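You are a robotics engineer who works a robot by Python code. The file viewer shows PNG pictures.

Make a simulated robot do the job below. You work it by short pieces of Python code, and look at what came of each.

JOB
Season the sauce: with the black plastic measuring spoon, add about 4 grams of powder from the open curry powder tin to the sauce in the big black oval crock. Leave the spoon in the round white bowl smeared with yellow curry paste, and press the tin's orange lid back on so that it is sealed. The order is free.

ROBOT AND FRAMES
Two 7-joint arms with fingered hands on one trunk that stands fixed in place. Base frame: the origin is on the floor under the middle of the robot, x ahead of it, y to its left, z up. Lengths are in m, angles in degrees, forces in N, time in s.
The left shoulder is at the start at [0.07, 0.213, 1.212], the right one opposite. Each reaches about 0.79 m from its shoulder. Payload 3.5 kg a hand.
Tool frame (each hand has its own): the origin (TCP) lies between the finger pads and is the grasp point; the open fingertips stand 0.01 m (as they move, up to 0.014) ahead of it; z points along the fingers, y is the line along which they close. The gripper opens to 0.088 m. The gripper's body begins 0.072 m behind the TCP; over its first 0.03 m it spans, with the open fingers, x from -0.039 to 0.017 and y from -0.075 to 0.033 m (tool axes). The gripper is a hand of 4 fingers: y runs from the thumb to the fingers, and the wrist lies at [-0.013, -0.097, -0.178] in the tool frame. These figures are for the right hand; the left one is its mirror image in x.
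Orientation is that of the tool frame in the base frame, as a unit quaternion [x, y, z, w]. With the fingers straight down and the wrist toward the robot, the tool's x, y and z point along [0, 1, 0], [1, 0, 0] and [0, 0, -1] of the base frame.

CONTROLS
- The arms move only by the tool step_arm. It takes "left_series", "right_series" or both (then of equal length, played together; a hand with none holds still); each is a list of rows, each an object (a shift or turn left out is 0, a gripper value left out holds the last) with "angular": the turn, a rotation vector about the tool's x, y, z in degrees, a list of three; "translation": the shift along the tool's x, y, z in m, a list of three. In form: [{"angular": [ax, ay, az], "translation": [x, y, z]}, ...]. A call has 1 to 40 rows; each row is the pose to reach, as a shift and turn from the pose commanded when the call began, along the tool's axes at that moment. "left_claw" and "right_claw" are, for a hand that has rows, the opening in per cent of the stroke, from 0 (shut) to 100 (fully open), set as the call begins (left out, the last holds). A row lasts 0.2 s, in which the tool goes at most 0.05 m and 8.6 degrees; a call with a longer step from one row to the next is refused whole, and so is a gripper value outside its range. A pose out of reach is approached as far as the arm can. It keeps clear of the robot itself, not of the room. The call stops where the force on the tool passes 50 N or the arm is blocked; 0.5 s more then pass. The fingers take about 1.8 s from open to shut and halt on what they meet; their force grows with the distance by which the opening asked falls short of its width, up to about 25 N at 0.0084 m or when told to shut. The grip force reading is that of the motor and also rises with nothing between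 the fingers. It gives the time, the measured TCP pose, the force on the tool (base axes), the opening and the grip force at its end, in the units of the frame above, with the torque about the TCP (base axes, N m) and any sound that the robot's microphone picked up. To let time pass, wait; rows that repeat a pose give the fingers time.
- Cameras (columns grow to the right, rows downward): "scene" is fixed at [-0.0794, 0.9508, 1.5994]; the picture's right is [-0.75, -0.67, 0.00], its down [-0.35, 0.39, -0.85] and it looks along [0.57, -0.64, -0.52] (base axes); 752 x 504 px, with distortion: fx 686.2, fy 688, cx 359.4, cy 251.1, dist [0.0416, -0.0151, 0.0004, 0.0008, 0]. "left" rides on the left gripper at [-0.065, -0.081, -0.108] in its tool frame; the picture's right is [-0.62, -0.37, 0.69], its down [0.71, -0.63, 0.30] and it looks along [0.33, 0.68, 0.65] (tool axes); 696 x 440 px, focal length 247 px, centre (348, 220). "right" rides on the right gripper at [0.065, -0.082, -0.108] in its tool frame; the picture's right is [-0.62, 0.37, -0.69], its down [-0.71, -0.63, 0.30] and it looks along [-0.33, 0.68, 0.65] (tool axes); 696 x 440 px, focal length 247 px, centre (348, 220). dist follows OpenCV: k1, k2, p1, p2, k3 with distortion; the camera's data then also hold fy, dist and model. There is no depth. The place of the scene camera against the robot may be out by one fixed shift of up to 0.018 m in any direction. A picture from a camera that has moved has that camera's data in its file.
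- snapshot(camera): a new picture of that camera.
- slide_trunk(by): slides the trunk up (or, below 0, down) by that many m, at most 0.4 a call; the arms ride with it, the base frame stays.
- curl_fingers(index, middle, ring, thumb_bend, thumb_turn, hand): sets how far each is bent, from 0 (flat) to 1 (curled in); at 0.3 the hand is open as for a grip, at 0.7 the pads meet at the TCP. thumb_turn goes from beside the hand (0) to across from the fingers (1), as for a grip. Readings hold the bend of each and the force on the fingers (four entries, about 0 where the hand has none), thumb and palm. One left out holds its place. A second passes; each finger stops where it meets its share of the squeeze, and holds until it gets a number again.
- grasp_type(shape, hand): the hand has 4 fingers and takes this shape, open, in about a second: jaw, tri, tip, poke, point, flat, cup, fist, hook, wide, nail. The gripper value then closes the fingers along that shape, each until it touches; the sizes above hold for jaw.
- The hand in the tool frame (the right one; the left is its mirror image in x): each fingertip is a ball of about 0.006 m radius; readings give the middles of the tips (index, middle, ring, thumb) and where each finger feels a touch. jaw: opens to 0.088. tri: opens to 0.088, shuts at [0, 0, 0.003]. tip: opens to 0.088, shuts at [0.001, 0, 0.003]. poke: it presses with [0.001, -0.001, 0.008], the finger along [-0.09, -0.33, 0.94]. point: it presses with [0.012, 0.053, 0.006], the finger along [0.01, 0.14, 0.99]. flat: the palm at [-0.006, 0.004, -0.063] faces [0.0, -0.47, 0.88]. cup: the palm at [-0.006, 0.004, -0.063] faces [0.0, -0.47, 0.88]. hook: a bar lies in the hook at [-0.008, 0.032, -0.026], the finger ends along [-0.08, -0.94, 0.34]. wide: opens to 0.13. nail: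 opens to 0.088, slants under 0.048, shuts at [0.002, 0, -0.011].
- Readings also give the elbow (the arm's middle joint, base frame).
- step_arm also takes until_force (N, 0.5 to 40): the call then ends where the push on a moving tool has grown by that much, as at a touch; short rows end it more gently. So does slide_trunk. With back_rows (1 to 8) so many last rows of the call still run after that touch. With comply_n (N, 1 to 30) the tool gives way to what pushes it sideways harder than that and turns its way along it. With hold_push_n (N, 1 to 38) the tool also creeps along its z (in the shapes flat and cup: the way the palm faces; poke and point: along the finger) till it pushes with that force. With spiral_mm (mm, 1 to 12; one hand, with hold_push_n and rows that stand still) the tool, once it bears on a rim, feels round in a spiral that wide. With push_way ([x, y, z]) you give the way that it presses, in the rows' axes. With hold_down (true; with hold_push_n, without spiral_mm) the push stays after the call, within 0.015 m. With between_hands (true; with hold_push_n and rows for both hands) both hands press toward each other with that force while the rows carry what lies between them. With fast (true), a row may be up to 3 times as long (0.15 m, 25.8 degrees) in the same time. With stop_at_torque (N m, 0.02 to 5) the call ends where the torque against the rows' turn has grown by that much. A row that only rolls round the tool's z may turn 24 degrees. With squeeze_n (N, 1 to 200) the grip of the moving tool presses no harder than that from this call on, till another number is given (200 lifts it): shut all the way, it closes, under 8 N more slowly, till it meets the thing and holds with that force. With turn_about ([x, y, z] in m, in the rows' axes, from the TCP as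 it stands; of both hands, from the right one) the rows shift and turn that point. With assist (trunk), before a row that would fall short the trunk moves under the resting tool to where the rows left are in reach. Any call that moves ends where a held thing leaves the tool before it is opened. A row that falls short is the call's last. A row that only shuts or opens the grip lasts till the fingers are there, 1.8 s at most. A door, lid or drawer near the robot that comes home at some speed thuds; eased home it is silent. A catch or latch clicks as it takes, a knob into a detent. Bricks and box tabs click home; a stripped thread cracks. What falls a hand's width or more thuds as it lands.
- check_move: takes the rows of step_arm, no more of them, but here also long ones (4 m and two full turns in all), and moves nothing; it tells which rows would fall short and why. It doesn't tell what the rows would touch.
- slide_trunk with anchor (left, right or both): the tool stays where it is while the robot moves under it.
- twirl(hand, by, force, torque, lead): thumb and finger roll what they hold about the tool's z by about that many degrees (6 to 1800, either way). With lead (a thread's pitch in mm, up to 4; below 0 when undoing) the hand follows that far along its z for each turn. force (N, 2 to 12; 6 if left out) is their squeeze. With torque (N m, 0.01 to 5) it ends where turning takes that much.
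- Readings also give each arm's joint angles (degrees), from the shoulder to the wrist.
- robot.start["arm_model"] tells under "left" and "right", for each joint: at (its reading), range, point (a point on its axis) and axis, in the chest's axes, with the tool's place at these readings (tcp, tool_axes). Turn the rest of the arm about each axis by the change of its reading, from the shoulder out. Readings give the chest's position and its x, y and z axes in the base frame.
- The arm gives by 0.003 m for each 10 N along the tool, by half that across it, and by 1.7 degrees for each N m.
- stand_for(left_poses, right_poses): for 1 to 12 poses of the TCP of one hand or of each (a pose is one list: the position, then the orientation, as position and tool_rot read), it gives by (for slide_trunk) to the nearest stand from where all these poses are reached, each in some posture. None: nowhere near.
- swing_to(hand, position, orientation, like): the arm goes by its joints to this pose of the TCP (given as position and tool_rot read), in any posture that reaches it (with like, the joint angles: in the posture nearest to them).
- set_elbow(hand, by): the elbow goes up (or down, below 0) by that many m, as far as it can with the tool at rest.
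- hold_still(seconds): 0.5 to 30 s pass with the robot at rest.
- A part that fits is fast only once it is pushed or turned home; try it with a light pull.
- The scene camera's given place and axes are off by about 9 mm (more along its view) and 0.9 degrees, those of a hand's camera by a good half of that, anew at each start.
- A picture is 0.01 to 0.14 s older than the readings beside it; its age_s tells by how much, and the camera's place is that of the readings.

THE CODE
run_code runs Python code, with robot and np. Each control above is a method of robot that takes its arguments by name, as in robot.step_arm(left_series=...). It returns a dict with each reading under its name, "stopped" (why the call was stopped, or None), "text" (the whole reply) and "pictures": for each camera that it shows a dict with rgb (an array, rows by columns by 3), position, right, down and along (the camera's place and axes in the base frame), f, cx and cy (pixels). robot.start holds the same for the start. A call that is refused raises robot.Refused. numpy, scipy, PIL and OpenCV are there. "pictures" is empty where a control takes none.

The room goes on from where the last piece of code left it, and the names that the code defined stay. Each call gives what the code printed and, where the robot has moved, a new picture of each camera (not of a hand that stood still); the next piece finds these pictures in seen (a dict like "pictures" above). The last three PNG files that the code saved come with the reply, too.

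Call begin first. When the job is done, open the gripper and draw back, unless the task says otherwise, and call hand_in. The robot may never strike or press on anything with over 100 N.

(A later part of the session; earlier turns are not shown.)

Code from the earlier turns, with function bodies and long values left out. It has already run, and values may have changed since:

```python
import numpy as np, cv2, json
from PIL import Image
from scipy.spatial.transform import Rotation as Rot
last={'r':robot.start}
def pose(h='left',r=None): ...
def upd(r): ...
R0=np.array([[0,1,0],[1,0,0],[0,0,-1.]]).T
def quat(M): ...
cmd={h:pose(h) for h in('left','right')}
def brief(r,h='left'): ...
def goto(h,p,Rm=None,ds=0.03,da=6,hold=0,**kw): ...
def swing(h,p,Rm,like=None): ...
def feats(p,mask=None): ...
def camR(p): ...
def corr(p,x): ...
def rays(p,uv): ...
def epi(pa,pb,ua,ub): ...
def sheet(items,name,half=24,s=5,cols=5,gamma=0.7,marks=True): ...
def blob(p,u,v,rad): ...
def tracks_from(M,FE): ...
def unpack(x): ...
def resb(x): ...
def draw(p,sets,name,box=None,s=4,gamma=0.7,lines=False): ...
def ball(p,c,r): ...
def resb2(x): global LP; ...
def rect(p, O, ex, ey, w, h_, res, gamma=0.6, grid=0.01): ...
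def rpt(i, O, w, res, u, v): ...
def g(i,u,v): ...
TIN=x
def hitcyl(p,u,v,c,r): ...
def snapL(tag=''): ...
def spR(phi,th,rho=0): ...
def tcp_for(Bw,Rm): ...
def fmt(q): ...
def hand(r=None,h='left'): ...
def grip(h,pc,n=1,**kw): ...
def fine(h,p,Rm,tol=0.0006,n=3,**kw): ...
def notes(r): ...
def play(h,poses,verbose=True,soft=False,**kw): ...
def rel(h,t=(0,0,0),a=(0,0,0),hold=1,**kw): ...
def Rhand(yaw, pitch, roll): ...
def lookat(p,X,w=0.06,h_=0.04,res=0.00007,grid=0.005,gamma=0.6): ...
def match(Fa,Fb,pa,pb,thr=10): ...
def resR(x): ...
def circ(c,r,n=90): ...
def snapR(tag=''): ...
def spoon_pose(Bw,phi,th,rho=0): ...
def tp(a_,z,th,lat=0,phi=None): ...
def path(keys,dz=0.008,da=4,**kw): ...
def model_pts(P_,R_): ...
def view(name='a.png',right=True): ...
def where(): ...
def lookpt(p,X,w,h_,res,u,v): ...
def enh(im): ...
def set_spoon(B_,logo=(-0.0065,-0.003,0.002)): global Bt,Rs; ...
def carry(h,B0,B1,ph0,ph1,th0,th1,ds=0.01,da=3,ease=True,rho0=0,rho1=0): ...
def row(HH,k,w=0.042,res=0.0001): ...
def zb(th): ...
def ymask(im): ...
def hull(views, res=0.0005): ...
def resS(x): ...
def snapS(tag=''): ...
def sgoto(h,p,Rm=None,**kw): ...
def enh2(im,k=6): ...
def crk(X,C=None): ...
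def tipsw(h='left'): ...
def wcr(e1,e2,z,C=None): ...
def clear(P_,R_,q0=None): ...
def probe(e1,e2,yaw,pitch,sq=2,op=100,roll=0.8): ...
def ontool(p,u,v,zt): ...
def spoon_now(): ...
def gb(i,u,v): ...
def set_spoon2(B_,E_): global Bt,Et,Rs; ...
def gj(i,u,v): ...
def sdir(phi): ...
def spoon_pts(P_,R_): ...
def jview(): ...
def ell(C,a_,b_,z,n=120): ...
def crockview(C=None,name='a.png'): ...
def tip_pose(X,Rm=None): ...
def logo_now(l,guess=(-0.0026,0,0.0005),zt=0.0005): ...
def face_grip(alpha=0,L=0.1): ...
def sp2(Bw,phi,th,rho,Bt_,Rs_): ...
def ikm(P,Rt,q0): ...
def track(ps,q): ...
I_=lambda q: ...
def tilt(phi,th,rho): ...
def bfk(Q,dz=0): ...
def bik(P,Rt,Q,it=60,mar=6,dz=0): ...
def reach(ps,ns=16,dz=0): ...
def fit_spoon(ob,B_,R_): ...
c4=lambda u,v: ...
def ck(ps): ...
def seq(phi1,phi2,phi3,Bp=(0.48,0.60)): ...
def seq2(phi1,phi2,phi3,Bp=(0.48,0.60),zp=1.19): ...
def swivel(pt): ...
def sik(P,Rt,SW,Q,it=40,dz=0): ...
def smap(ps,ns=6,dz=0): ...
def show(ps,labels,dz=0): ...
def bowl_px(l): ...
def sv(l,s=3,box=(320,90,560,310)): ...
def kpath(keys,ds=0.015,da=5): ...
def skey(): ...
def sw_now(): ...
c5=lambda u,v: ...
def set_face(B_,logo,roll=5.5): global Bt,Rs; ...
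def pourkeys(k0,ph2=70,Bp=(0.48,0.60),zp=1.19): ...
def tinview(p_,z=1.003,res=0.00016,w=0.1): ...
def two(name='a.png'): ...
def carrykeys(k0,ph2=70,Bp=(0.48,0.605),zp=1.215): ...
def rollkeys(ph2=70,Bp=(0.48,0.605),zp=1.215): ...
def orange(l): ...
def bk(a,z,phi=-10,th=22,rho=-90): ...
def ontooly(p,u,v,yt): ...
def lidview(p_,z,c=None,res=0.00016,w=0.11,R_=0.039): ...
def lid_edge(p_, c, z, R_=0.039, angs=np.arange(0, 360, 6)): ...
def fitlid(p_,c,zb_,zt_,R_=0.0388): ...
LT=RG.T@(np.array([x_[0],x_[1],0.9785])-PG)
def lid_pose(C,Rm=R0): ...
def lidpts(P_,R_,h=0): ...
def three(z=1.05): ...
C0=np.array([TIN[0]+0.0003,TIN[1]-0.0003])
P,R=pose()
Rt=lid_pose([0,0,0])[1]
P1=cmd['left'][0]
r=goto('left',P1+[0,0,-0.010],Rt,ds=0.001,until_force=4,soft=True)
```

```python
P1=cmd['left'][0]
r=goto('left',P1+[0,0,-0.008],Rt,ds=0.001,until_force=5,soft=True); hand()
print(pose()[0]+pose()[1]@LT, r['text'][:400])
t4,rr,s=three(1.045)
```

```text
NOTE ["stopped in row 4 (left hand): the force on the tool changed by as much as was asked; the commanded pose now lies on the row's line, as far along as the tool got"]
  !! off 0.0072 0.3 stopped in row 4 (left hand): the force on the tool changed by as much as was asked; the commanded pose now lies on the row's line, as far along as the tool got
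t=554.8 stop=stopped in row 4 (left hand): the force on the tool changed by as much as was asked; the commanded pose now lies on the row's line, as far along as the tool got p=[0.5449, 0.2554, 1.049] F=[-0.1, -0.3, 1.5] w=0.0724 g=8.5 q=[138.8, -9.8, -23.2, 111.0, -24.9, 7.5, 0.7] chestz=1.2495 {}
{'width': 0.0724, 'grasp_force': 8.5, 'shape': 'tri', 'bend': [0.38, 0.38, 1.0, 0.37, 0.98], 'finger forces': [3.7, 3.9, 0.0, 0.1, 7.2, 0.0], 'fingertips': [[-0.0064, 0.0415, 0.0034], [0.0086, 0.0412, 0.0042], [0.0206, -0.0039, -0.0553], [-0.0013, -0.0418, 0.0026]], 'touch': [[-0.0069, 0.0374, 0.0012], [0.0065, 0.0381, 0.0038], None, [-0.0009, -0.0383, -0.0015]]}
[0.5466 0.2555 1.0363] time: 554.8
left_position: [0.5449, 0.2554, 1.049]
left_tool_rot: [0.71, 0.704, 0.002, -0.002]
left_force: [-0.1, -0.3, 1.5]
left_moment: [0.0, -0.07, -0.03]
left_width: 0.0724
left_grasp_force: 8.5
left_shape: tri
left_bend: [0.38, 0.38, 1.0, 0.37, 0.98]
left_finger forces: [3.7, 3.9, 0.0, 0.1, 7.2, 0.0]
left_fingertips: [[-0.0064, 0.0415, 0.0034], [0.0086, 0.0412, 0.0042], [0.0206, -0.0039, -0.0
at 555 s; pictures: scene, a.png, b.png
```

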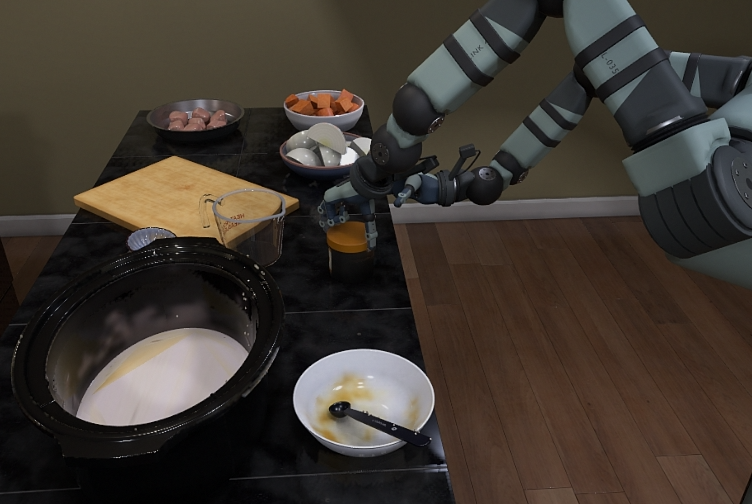

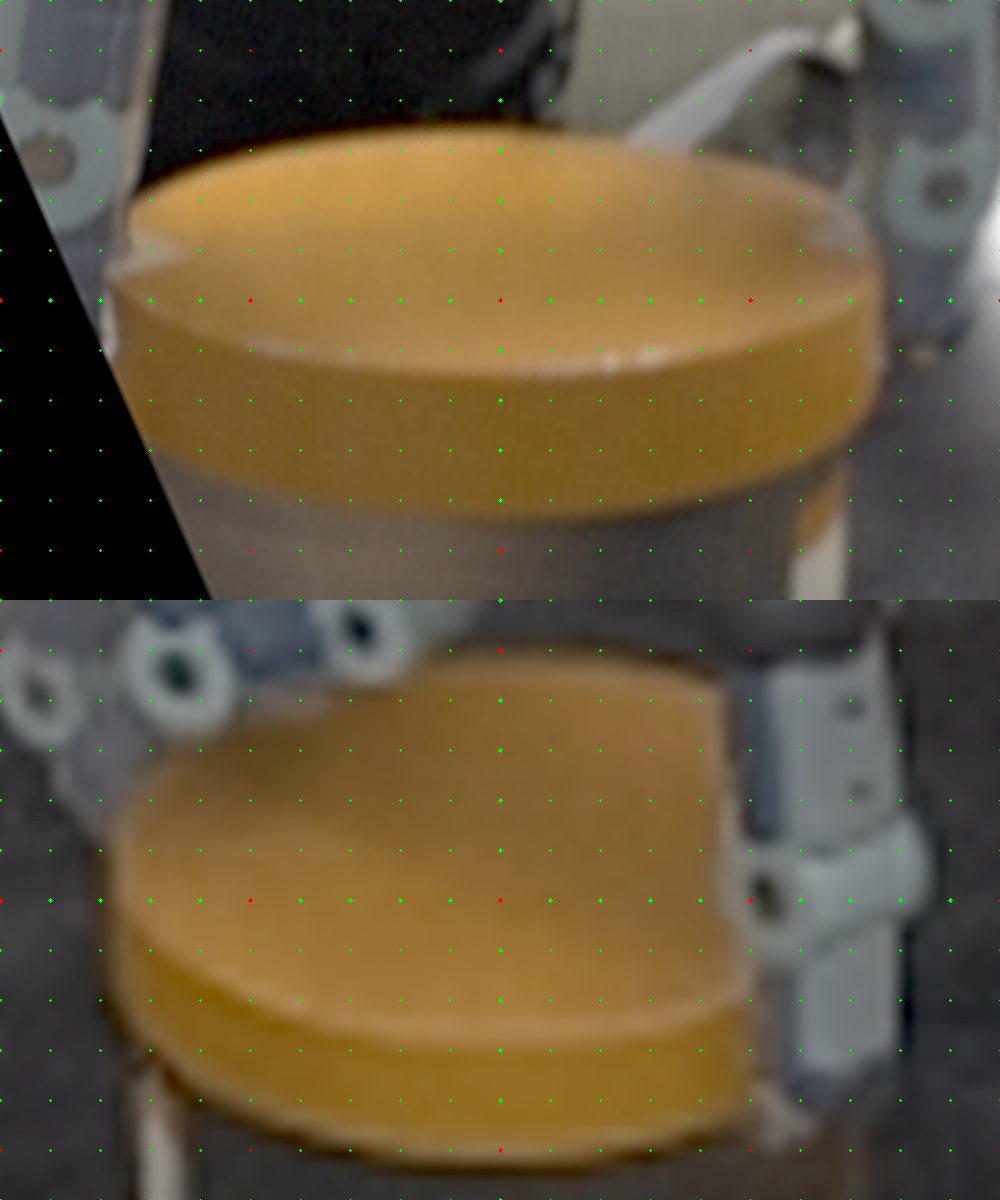

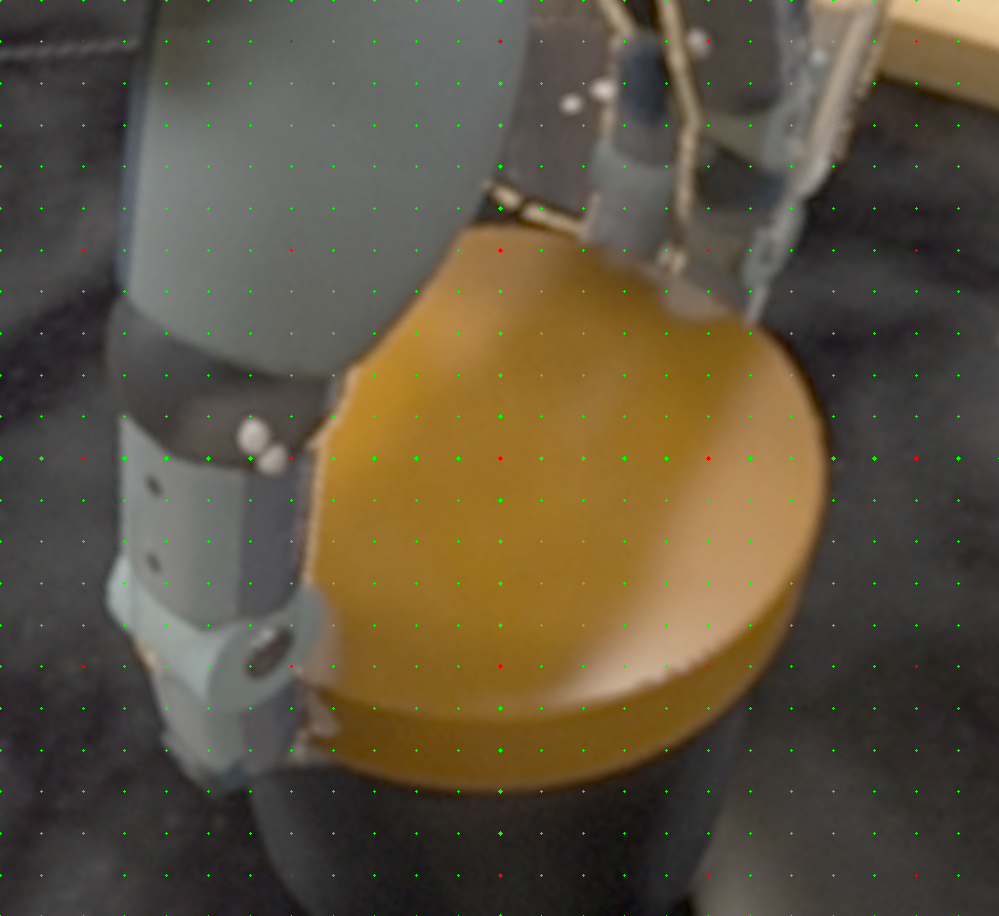

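```python
grip('left',100,n=2)
P,R=pose(); cmd['left']=(P,R)
goto('left',P+[0,0,0.02],Rt,ds=0.005,until_force=3)
goto('left',P+[0,0,0.07],Rt,ds=0.02,hold=1)
t5,rr5,s5=three(1.045)
x_,n_,m_=fitlid(t5,np.array([0.546,0.2545]),1.0365,1.0495); print(x_,n_,m_); LC=x_[:2]
r=upd(robot.grasp_type(shape='poke',hand='left')); hand()
fd=np.array([0.09,-0.33,0.94]);fd/=np.linalg.norm(fd)
RK=R0@Rot.align_vectors([[0,0,1.]],[fd])[0].as_matrix(); print(RK@fd)
```

```text
{'width': 0.0827, 'grasp_force': 0.2, 'shape': 'tri', 'bend': [0.32, 0.3, 0.95, 0.24, 0.97], 'finger forces': [0.0, 0.1, 0.0, 0.0, 0.1, 0.0], 'fingertips': [[-0.0074, 0.0485, 0.0019], [0.0069, 0.0502, 0.0026], [0.0214, -0.0057, -0.047], [-0.0004, -0.0511, 0.001]]}
None ['heard: snap']
t=561.3 stop=None p=[0.5446, 0.2553, 1.0686] F=[-0.3, 0.0, -0.1] w=0.0827 g=0.1 q=[141.9, -10.3, -23.5, 111.4, -25.1, 4.7, 1.3] chestz=1.2496 {}
   err [-0.0001 -0.0001  0.0001] 0.6
t=562.5 stop=None p=[0.5446, 0.2535, 1.121] F=[-0.1, 0.1, -0.1] w=0.0827 g=0.1 q=[149.0, -11.1, -24.4, 110.5, -26.4, -3.4, 2.1] chestz=1.2496 {}
   err [-0.0001 -0.0019  0.0025] 0.6
[0.5467 0.2554 0.039 ] 103 8.949790279714348e-05
{'width': 0.0001, 'grasp_force': 0.1, 'shape': 'poke', 'bend': [0.65, 0.91, 0.92, 1.0, 0.92], 'finger forces': [0.0, 0.1, 0.0, 0.0, 0.1, 0.0], 'fingertips': [[-0.0003, 0.0061, 0.0042], [0.0067, -0.0024, -0.0365], [0.0217, -0.005, -0.042], [-0.0105, 0.0029, -0.0321]]}
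[ 0.  0. -1.]
at 564 s; pictures: scene, left, a.png, b.png
```

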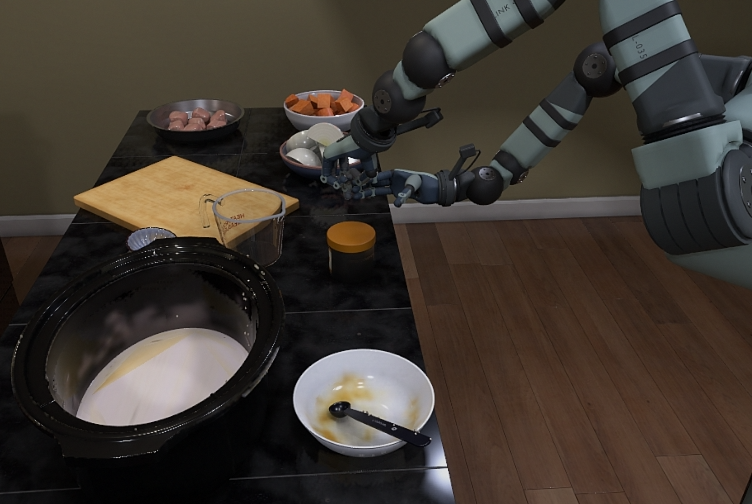

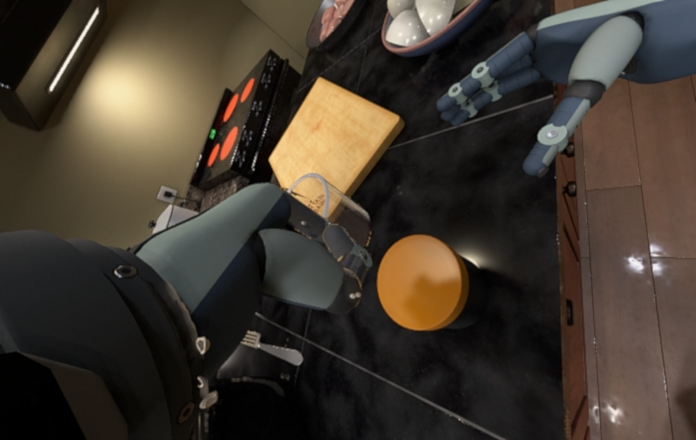

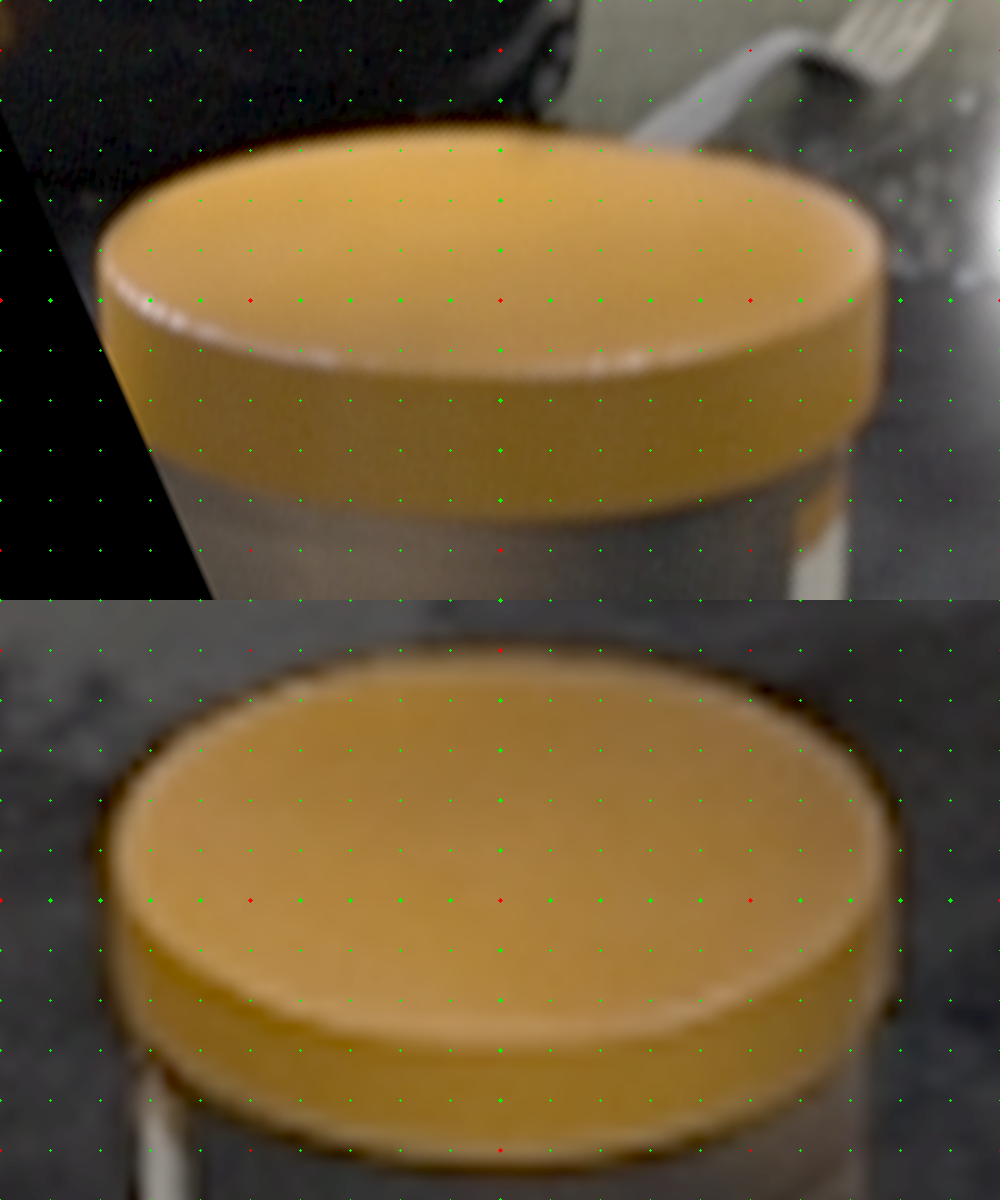

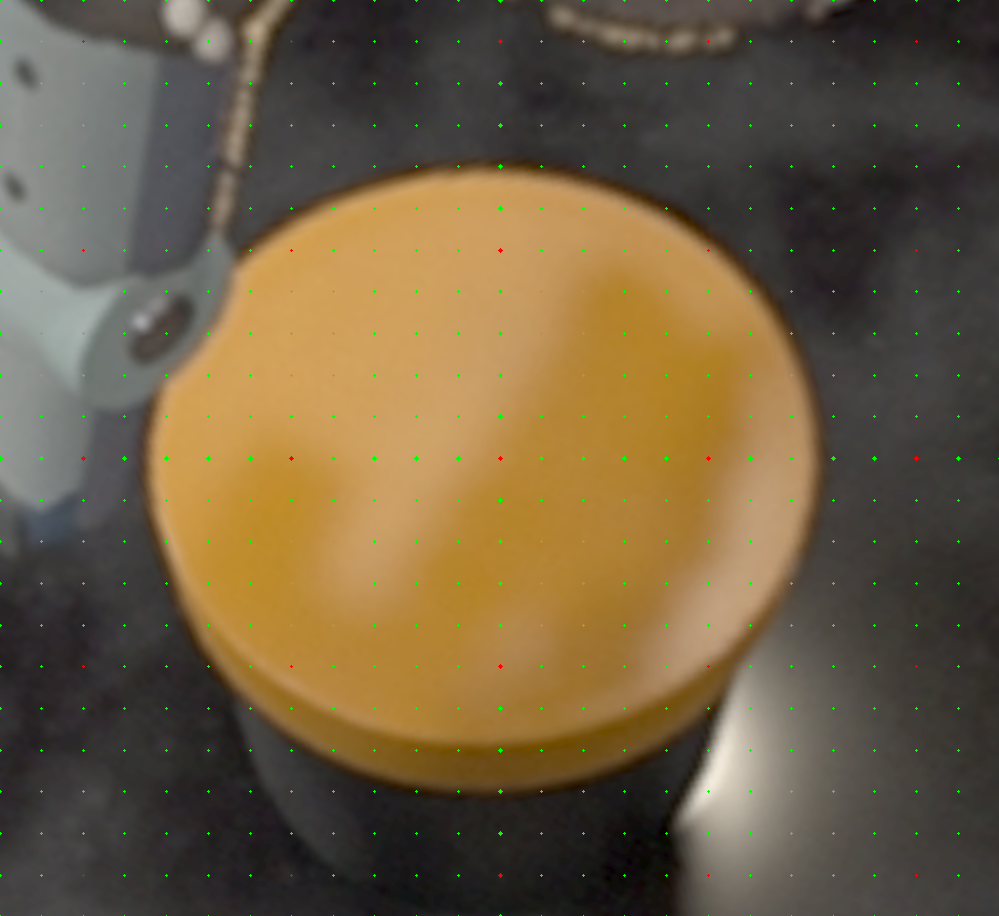

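```python
TK=np.array([-0.0003,0.0061,0.0042])+fd*0.006
def kp(z): return np.array([LC[0],LC[1],z])-RK@TK,RK
cmd['left']=pose()
print(ck([kp(1.10),kp(1.045)]))
goto('left',*kp(1.10),ds=0.02,da=5); goto('left',*kp(1.060),ds=0.012,hold=1); tipsw()
r=goto('left',*kp(1.042),ds=0.002,until_force=4,soft=True); tipsw(); print(pose()[0]+pose()[1]@TK)
t6,rr,s=three(1.045)
```

```text
every row is in reach
t=565.8 stop=None p=[0.5386, 0.2574, 1.1047] F=[-1.1, -0.7, -0.6] w=0.0001 g=0.0 q=[147.4, -2.9, -24.5, 124.1, -32.7, 28.8, -10.6] chestz=1.2496 {}
   err [-0.0009  0.0014 -0.0032] 0.37
t=567.1 stop=None p=[0.5404, 0.2576, 1.0667] F=[0.4, -0.1, 0.7] w=0.0001 g=0.1 q=[140.5, -0.5, -23.1, 123.3, -33.1, 35.0, -13.4] chestz=1.2496 {}
   err [ 0.0009  0.0016 -0.0012] 0.37
tips [[0.5413, 0.2554, 1.0644], [0.525, 0.2697, 1.1026], [0.5201, 0.2829, 1.107], [0.5268, 0.256, 1.0986]] F [0.0, 0.0, 0.1, 0.1, 0.1, 0.1] touch [] w 0.0001
  NOTE ["stopped in row 5 (left hand): the force on the tool changed by as much as was asked; the commanded pose now lies on the row's line, as far along as the tool got"]
  !! off 0.011 0.49 stopped in row 5 (left hand): the force on the tool changed by as much as was asked; the commanded pose now lies on the row's line, as far along as the tool got
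t=568.6 stop=stopped in row 5 (left hand): the force on the tool changed by as much as was asked; the commanded pose now lies on the row's line, as far along as the tool got p=[0.5406, 0.2593, 1.0604] F=[0.3, 0.1, 1.7] w=0.0001 g=0.0 q=[139.6, -0.3, -22.7, 123.0, -33.0, 35.7, -13.5] chestz=1.2495 {}
tips [[0.54, 0.2572, 1.0583], [0.5253, 0.2714, 1.0963], [0.5204, 0.2846, 1.1007], [0.5271, 0.2577, 1.0923]] F [0.6, 0.1, 0.0, 0.0, 0.0, 0.1] touch [[0.5409, 0.2564, 1.0542], None, None, None] w 0.0001
[0.5477 0.2587 1.0524]
at 569 s; pictures: scene, left, a.png, b.png
```

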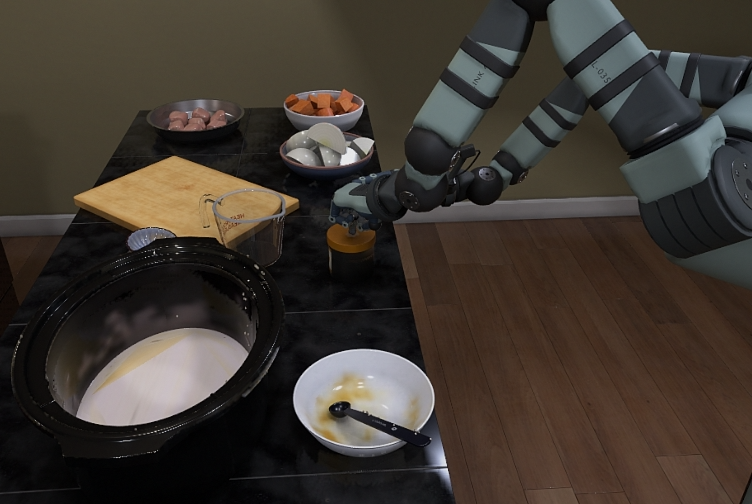

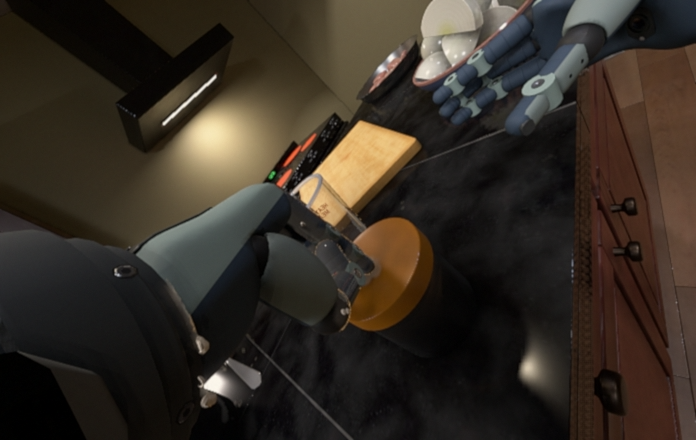

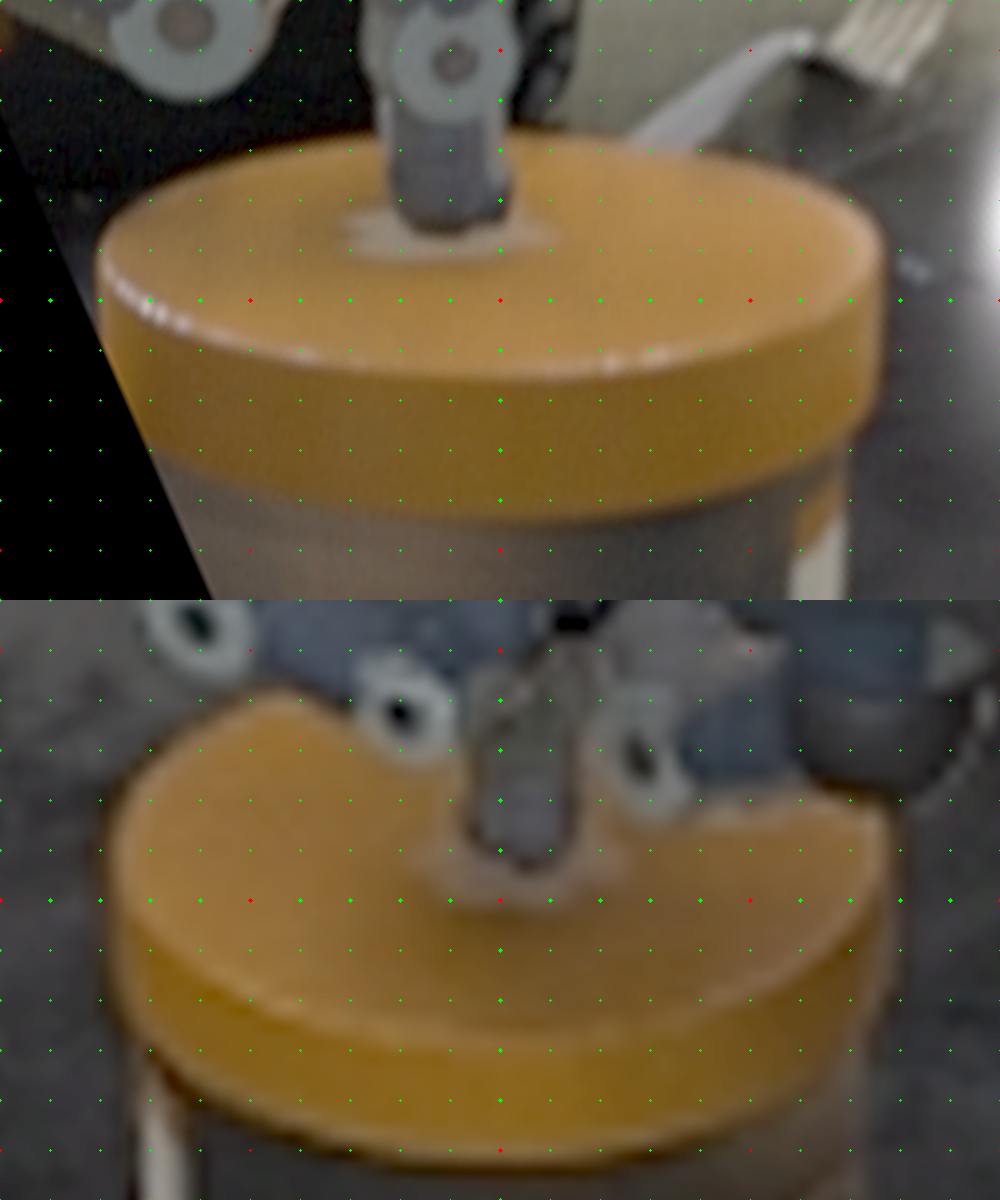

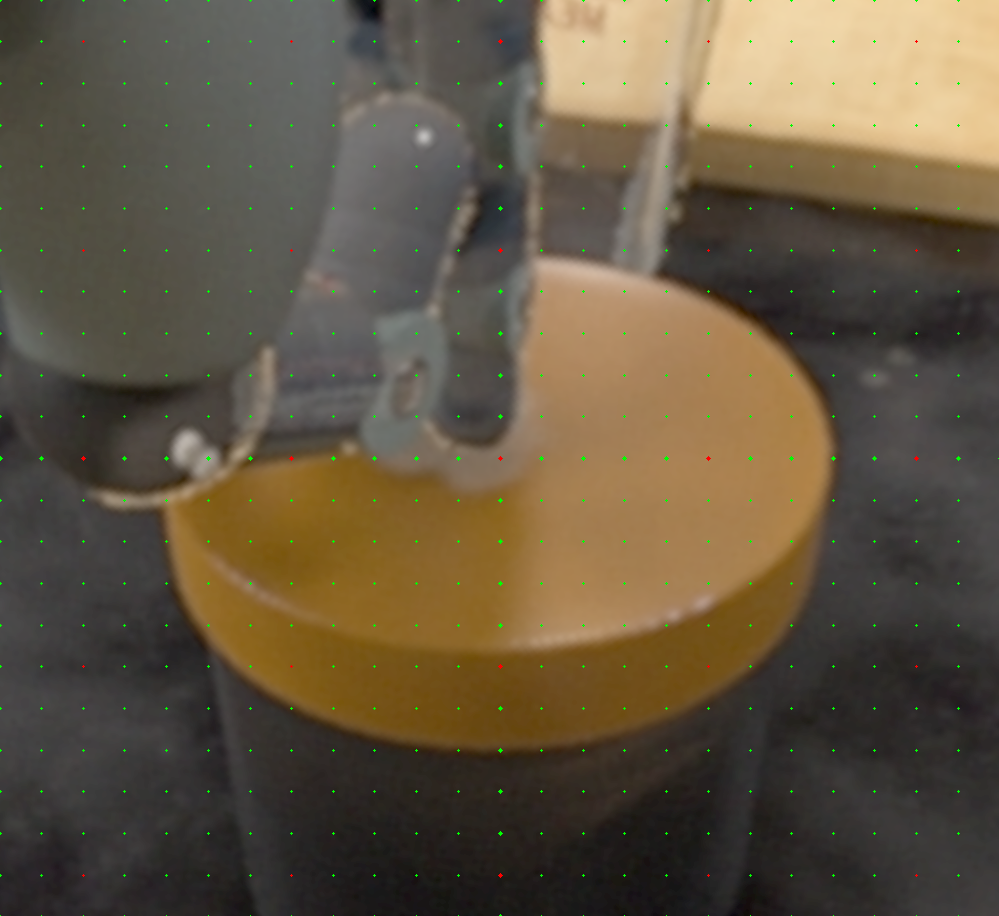

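```python
Z=[{'translation':[0,0,0],'angular':[0,0,0]}]
r=upd(robot.step_arm(left_series=Z*14,hold_push_n=25)); brief(r); print(notes(r)); tipsw(); cmd['left']=pose()
print([ln for ln in r['text'].split('\n') if not ln.startswith(('left_','right_','chest'))])
t7,rr,s=three(1.045)
```

```text
t=571.9 stop=None p=[0.5383, 0.2563, 1.0596] F=[-5.6, 1.3, 23.8] w=0.0001 g=0.1 q=[138.3, 0.4, -22.5, 122.4, -33.5, 37.3, -14.2] chestz=1.2484 {}
[]
tips [[0.5377, 0.2542, 1.0575], [0.5221, 0.2683, 1.0951], [0.5171, 0.2815, 1.0995], [0.524, 0.2547, 1.0912]] F [23.7, 0.0, 0.0, 0.1, 0.0, 0.1] touch [[0.5424, 0.2558, 1.0544], None, None, None] w 0.0001
['time: 571.9', "left joints allow a turn about the tool's z of: [210.0, -240.0]", 'trunk travel left (down, up): [-0.812, 0.028]']
at 572 s; pictures: scene, a.png, b.png
```

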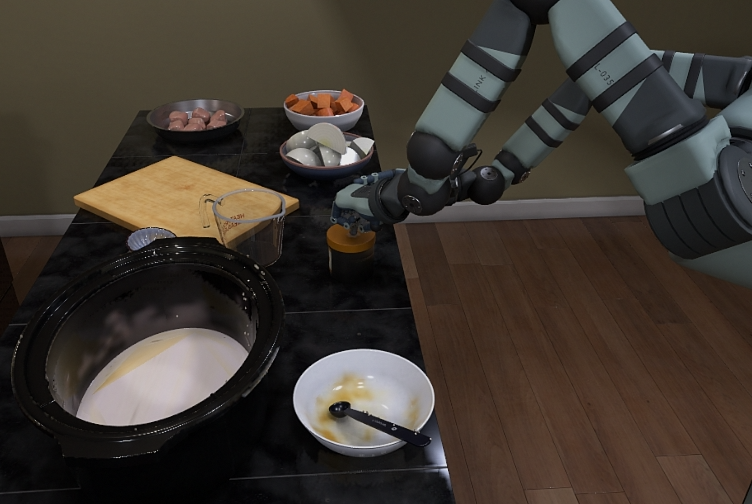

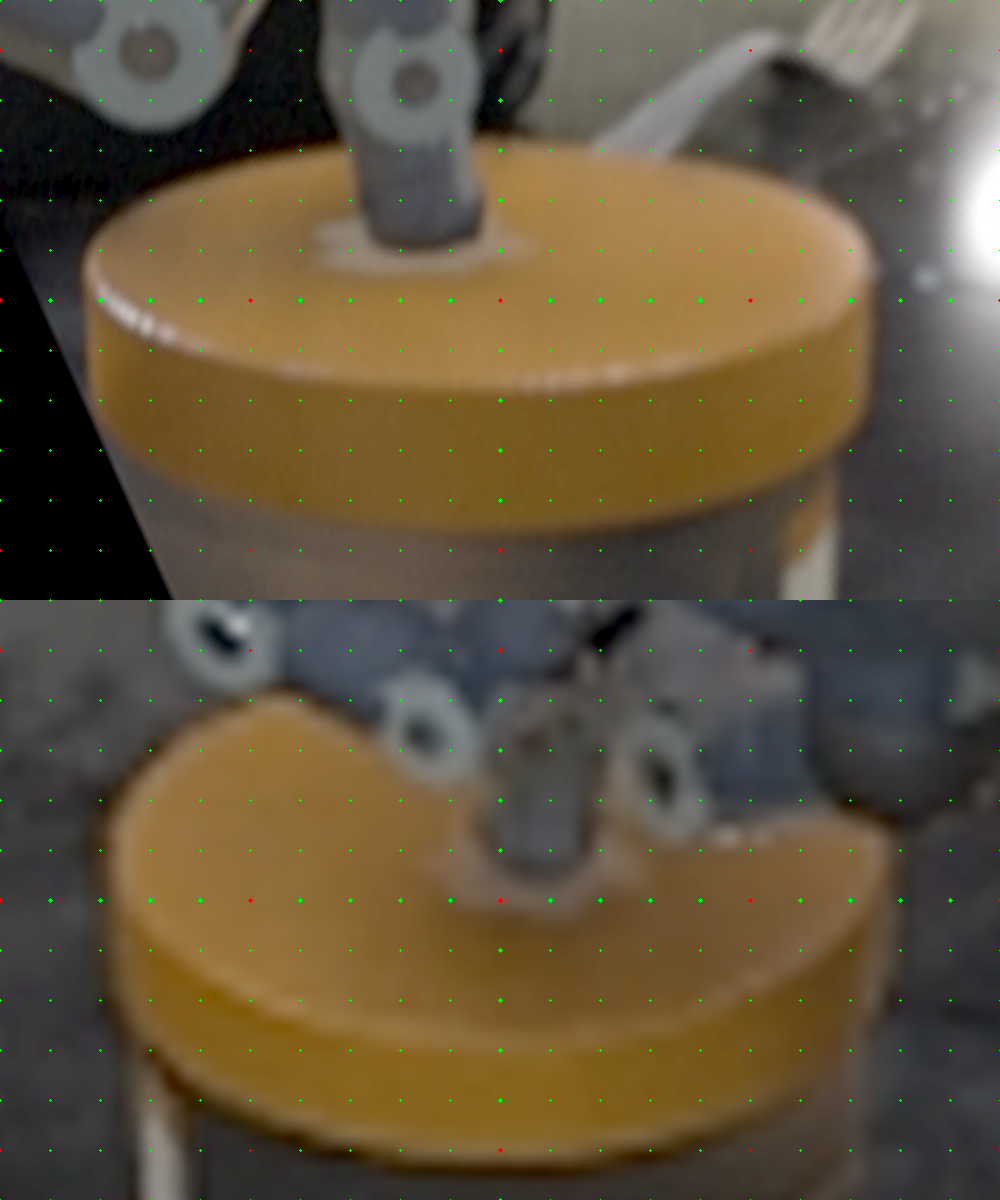

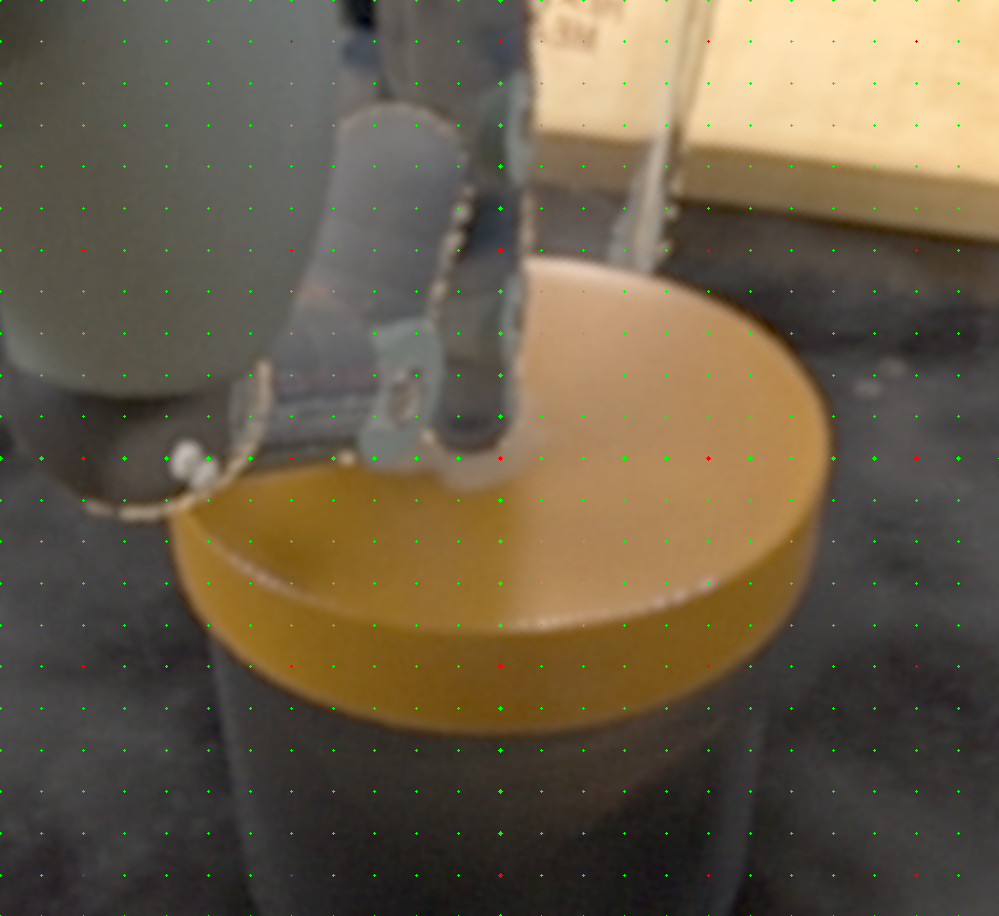

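```python
goto('left',*kp(1.065),ds=0.005,soft=True); print(notes(last['r'])); goto('left',*kp(1.11),ds=0.015,soft=True)
goto('left',[LC[0]-0.001,LC[1],1.115],R0,ds=0.02,da=5)
r=upd(robot.grasp_type(shape='tri',hand='left')); hand()
goto('left',[LC[0]-0.0005,LC[1],1.066],R0,ds=0.012,hold=1); tipsw()
t=snapL(); x_,n_,m_=fitlid(t,LC,1.0365,1.0495); print(x_,n_,m_)
r=goto('left',[LC[0]-0.0005,LC[1],1.0475],R0,ds=0.004,hold=1,until_force=3,soft=True); tipsw()
def tinside(p_): return lookat(p_,[LC[0],LC[1],1.02],w=0.11,h_=0.12,res=0.00022,grid=0.005)
sa=snapS(); ra=snapR()
Image.fromarray(np.hstack([tinside(sa),tinside(ra)])).save('a.png')
```

```text
!! off 0.014 1.03 None
t=573.0 stop=None p=[0.5415, 0.2558, 1.059] F=[-0.7, 0.2, 0.0] w=0.0001 g=0.2 q=[139.6, -0.4, -22.6, 122.2, -32.6, 34.3, -13.1] chestz=1.2489 {}
[]
t=574.9 stop=None p=[0.5412, 0.2575, 1.1175] F=[0.9, -1.0, 0.4] w=0.0001 g=0.1 q=[149.7, -3.3, -24.0, 124.3, -31.5, 27.2, -9.8] chestz=1.2491 {}
   err [ 0.0017  0.0015 -0.0004] 0.26
t=576.2 stop=None p=[0.5462, 0.2557, 1.1144] F=[-0.5, 0.4, 0.7] w=0.0001 g=0.1 q=[148.5, -9.7, -23.4, 110.4, -25.1, -2.8, 1.2] chestz=1.2491 {}
   err [ 0.0005  0.0003 -0.0006] 0.26
{'width': 0.0794, 'grasp_force': 0.0, 'shape': 'tri', 'bend': [0.32, 0.36, 0.95, 0.33, 0.97], 'finger forces': [0.0, 0.0, 0.0, 0.0, 0.0, 0.0], 'fingertips': [[-0.0069, 0.0466, 0.0024], [0.0075, 0.0444, 0.0027], [0.0211, -0.0056, -0.0469], [0.0004, -0.0463, 0.0019]]}
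t=579.3 stop=None p=[0.5446, 0.2583, 1.0659] F=[-0.4, 0.6, 0.4] w=0.0829 g=0.0 q=[141.9, -8.7, -22.2, 111.2, -23.5, 4.8, 0.2] chestz=1.2491 {}
   err [-0.0016  0.0029 -0.0001] 0.26
tips [[0.593, 0.2509, 1.0636], [0.595, 0.2653, 1.0627], [0.5391, 0.2792, 1.1129], [0.4945, 0.2591, 1.0655]] F [0.0, 0.1, 0.0, 0.1, 0.0, 0.0] touch [] w 0.0829
[0.557  0.2519 0.0365] 24 0.00027980181643634874
  NOTE ["stopped in row 4 (left hand): the force on the tool changed by as much as was asked; the commanded pose now lies on the row's line, as far along as the tool got"]
  !! off 0.0112 0.36 stopped in row 4 (left hand): the force on the tool changed by as much as was asked; the commanded pose now lies on the row's line, as far along as the tool got
t=580.6 stop=stopped in row 4 (left hand): the force on the tool changed by as much as was asked; the commanded pose now lies on the row's line, as far along as the tool got p=[0.5458, 0.2573, 1.0585] F=[0.4, -1.1, 0.9] w=0.083 g=0.0 q=[140.8, -8.4, -21.9, 111.3, -23.3, 6.5, 0.0] chestz=1.2491 {}
tips [[0.5963, 0.2497, 1.0567], [0.5955, 0.2657, 1.0553], [0.5399, 0.2783, 1.1054], [0.4957, 0.2581, 1.0577]] F [0.3, 0.1, 0.0, 0.0, 0.0, 0.0] touch [[0.5906, 0.2502, 1.0529], None, None, None] w 0.083
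at 581 s; pictures: scene, left, a.png
```

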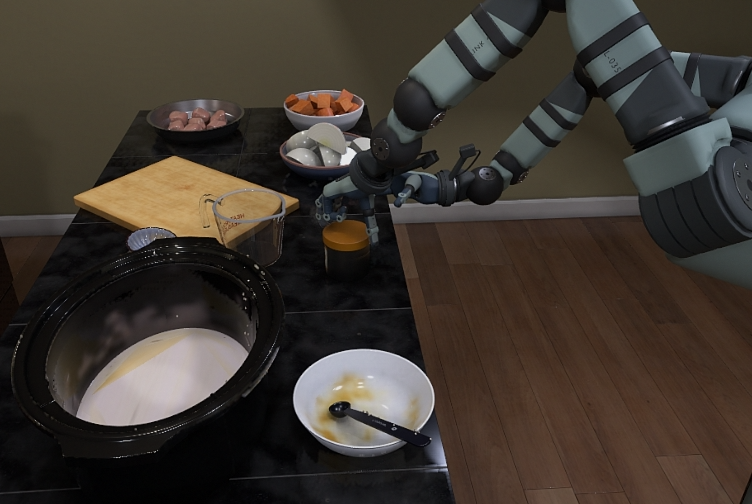

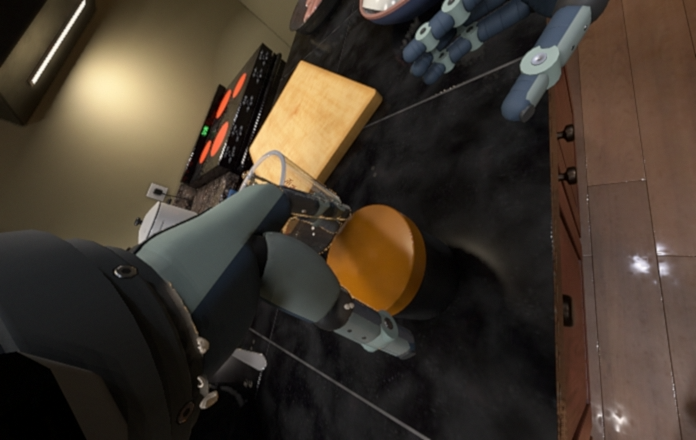

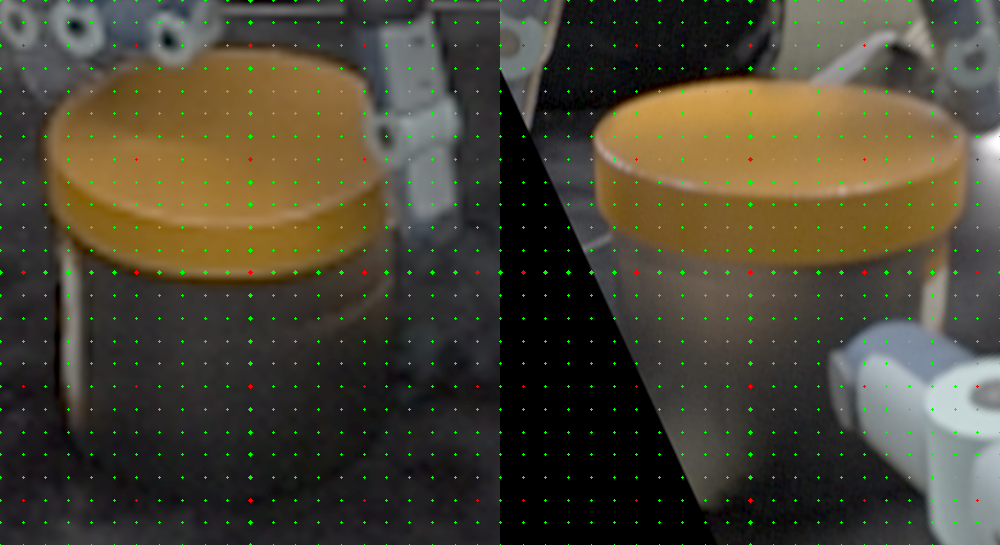

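```python
P,R=pose(); cmd['left']=(P,R)
goto('left',[0.553,0.255,1.10],R0,ds=0.008,hold=2) if False else None
goto('left',P+[0,0,0.015],R0,ds=0.005); goto('left',[0.553,0.255,1.10],R0,ds=0.012,hold=2)
t=snapL(); x_,n_,m_=fitlid(t,np.array([0.554,0.254]),1.0365,1.0495); print(x_,n_,m_); LC2=x_[:2]
grip('left',100,n=2)
Image.fromarray(lidview(t,1.0495,LC2)).save('a.png')
```

```text
t=581.8 stop=None p=[0.5472, 0.2554, 1.0733] F=[0.1, 0.9, -0.5] w=0.0832 g=0.1 q=[143.0, -8.5, -22.1, 110.8, -23.7, 3.3, 0.5] chestz=1.2491 {}
   err [ 0.0014 -0.0019 -0.0002] 0.34
t=582.9 stop=None p=[0.5535, 0.2547, 1.0988] F=[-1.1, -0.8, 0.2] w=0.0832 g=0.0 q=[145.9, -8.8, -22.3, 108.7, -24.0, -1.6, 1.6] chestz=1.2491 {}
   err [ 0.0005 -0.0003 -0.0012] 0.34
[0.5535 0.2562 0.0388] 97 0.000157580083973749
{'width': 0.0832, 'grasp_force': 0.1, 'shape': 'tri', 'bend': [0.3, 0.3, 0.95, 0.34, 0.97], 'finger forces': [0.1, 0.0, 0.0, 0.1, 0.0, 0.0], 'fingertips': [[-0.0069, 0.0492, 0.0017], [0.0084, 0.0497, 0.0035], [0.0211, -0.0056, -0.0469], [0.0008, -0.0501, 0.0005]]}
None []
at 583 s; pictures: scene, left, a.png
```

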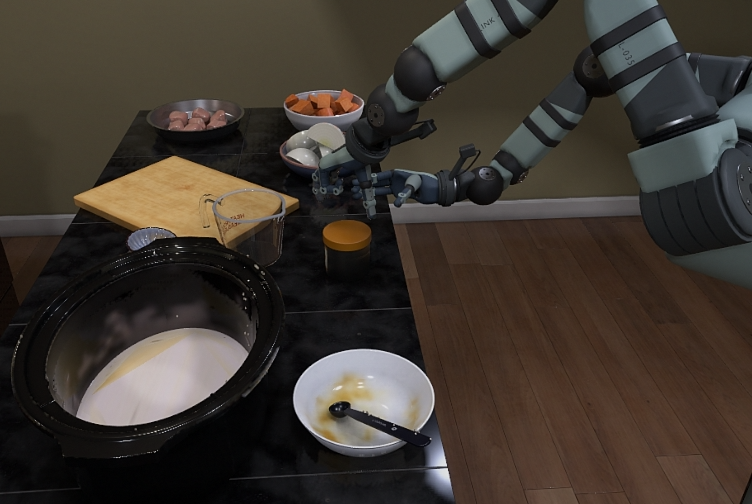

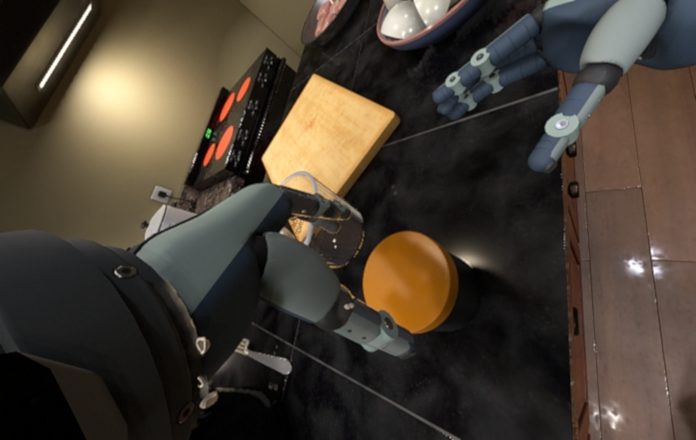

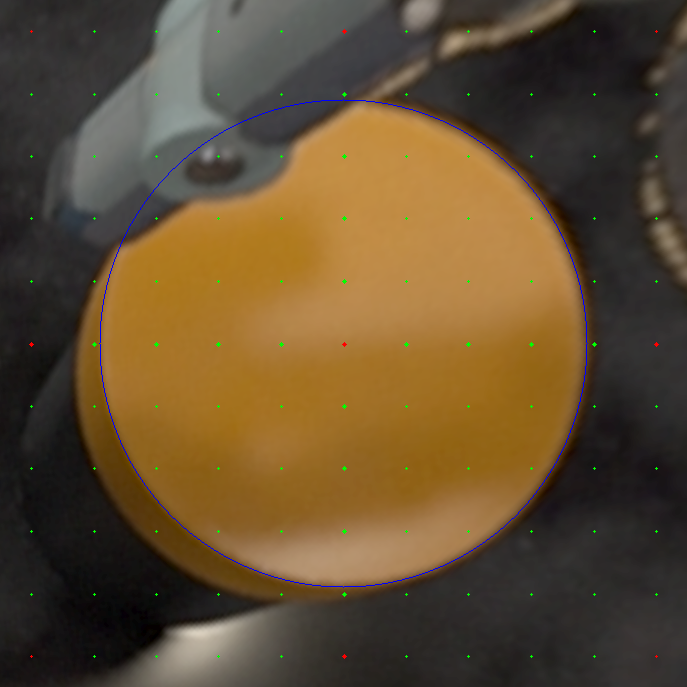

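```python
G2=np.array([LC2[0]-0.0005,LC2[1]-0.0003])
goto('left',[*G2,1.066],R0,ds=0.012,hold=1)
r=goto('left',[*G2,1.048],R0,ds=0.004,hold=1,until_force=3,soft=True); tipsw()
if not r['stopped']:
    grip('left',0,n=1,squeeze_n=8)
    r=upd(robot.hold_still(seconds=1.0)); F0=r['left_force']; tipsw(); print(notes(r))
    sa=snapS(); ra=snapR(); Pb=cmd['left'][0].copy()
    r=goto('left',Pb+[0,0,0.006],R0,ds=0.0015,hold=1,until_force=5,soft=True)
    r=upd(robot.hold_still(seconds=1.0)); print(F0,r['left_force'],notes(r)); tipsw()
    sb=snapS(); rb=snapR()
    ts=lambda p_:lookat(p_,[LC2[0],LC2[1],1.02],w=0.10,h_=0.11,res=0.00024,grid=0.01,gamma=0.45)
    Image.fromarray(np.vstack([np.hstack([ts(sa),ts(sb)]),np.hstack([ts(ra),ts(rb)])])).save('a.png')
```

```text
t=584.4 stop=None p=[0.5524, 0.2551, 1.0681] F=[-0.1, -0.5, -0.1] w=0.0832 g=0.0 q=[141.3, -8.1, -21.5, 109.1, -23.0, 3.4, 0.9] chestz=1.2491 {}
   err [-0.0006 -0.0008  0.0021] 0.46
t=585.8 stop=None p=[0.5535, 0.2542, 1.0487] F=[0.5, -0.3, 0.4] w=0.0832 g=0.0 q=[138.9, -7.7, -21.1, 109.2, -22.5, 6.0, 0.6] chestz=1.2491 {}
   err [ 0.0005 -0.0017  0.0007] 0.34
tips [[0.6027, 0.2473, 1.0468], [0.6032, 0.2626, 1.045], [0.5481, 0.2755, 1.0955], [0.5034, 0.255, 1.0484]] F [0.0, 0.1, 0.0, 0.0, 0.0, 0.0] touch [] w 0.0832
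{'width': 0.0728, 'grasp_force': 8.5, 'shape': 'tri', 'bend': [0.35, 0.35, 0.99, 0.41, 0.99], 'finger forces': [4.7, 3.1, 0.1, 0.0, 7.7, 0.1], 'fingertips': [[-0.0076, 0.0437, 0.0038], [0.0074, 0.0437, 0.0037], [0.0217, -0.0064, -0.051], [-0.0004, -0.0401, 0.0023]], 'touch': [[-0.0075, 0.0399, -0.0024], [0.0055, 0.0399, 0.0037], None, [0.0005, -0.0356, 0.0006]]}
None []
tips [[0.5971, 0.2461, 1.0457], [0.5971, 0.2616, 1.045], [0.5494, 0.2759, 1.1039], [0.5133, 0.2538, 1.0468]] F [4.4, 3.9, 0.0, 0.0, 7.9, 0.0] touch [[0.5935, 0.2474, 1.0508], [0.594, 0.2597, 1.0448], None, [0.5176, 0.2542, 1.0479]] w 0.0729
[]
t=589.5 stop=None p=[0.5535, 0.2557, 1.0546] F=[-1.1, -0.6, -0.8] w=0.0728 g=8.0 q=[139.6, -7.7, -21.2, 109.1, -22.6, 5.2, 0.7] chestz=1.2491 {}
   err [ 0.0005 -0.0002  0.0006] 0.34
[0.0, 0.4, -0.3] [0.0, 0.1, -1.0] []
tips [[0.5972, 0.2477, 1.0515], [0.5978, 0.2621, 1.0508], [0.55, 0.2779, 1.1095], [0.5134, 0.2554, 1.0526]] F [4.3, 4.0, 0.1, 0.0, 8.0, 0.0] touch [[0.5935, 0.2491, 1.0573], [0.5932, 0.2623, 1.0503], None, [0.5175, 0.2541, 1.0541]] w 0.0728
at 591 s; pictures: scene, left, a.png
```

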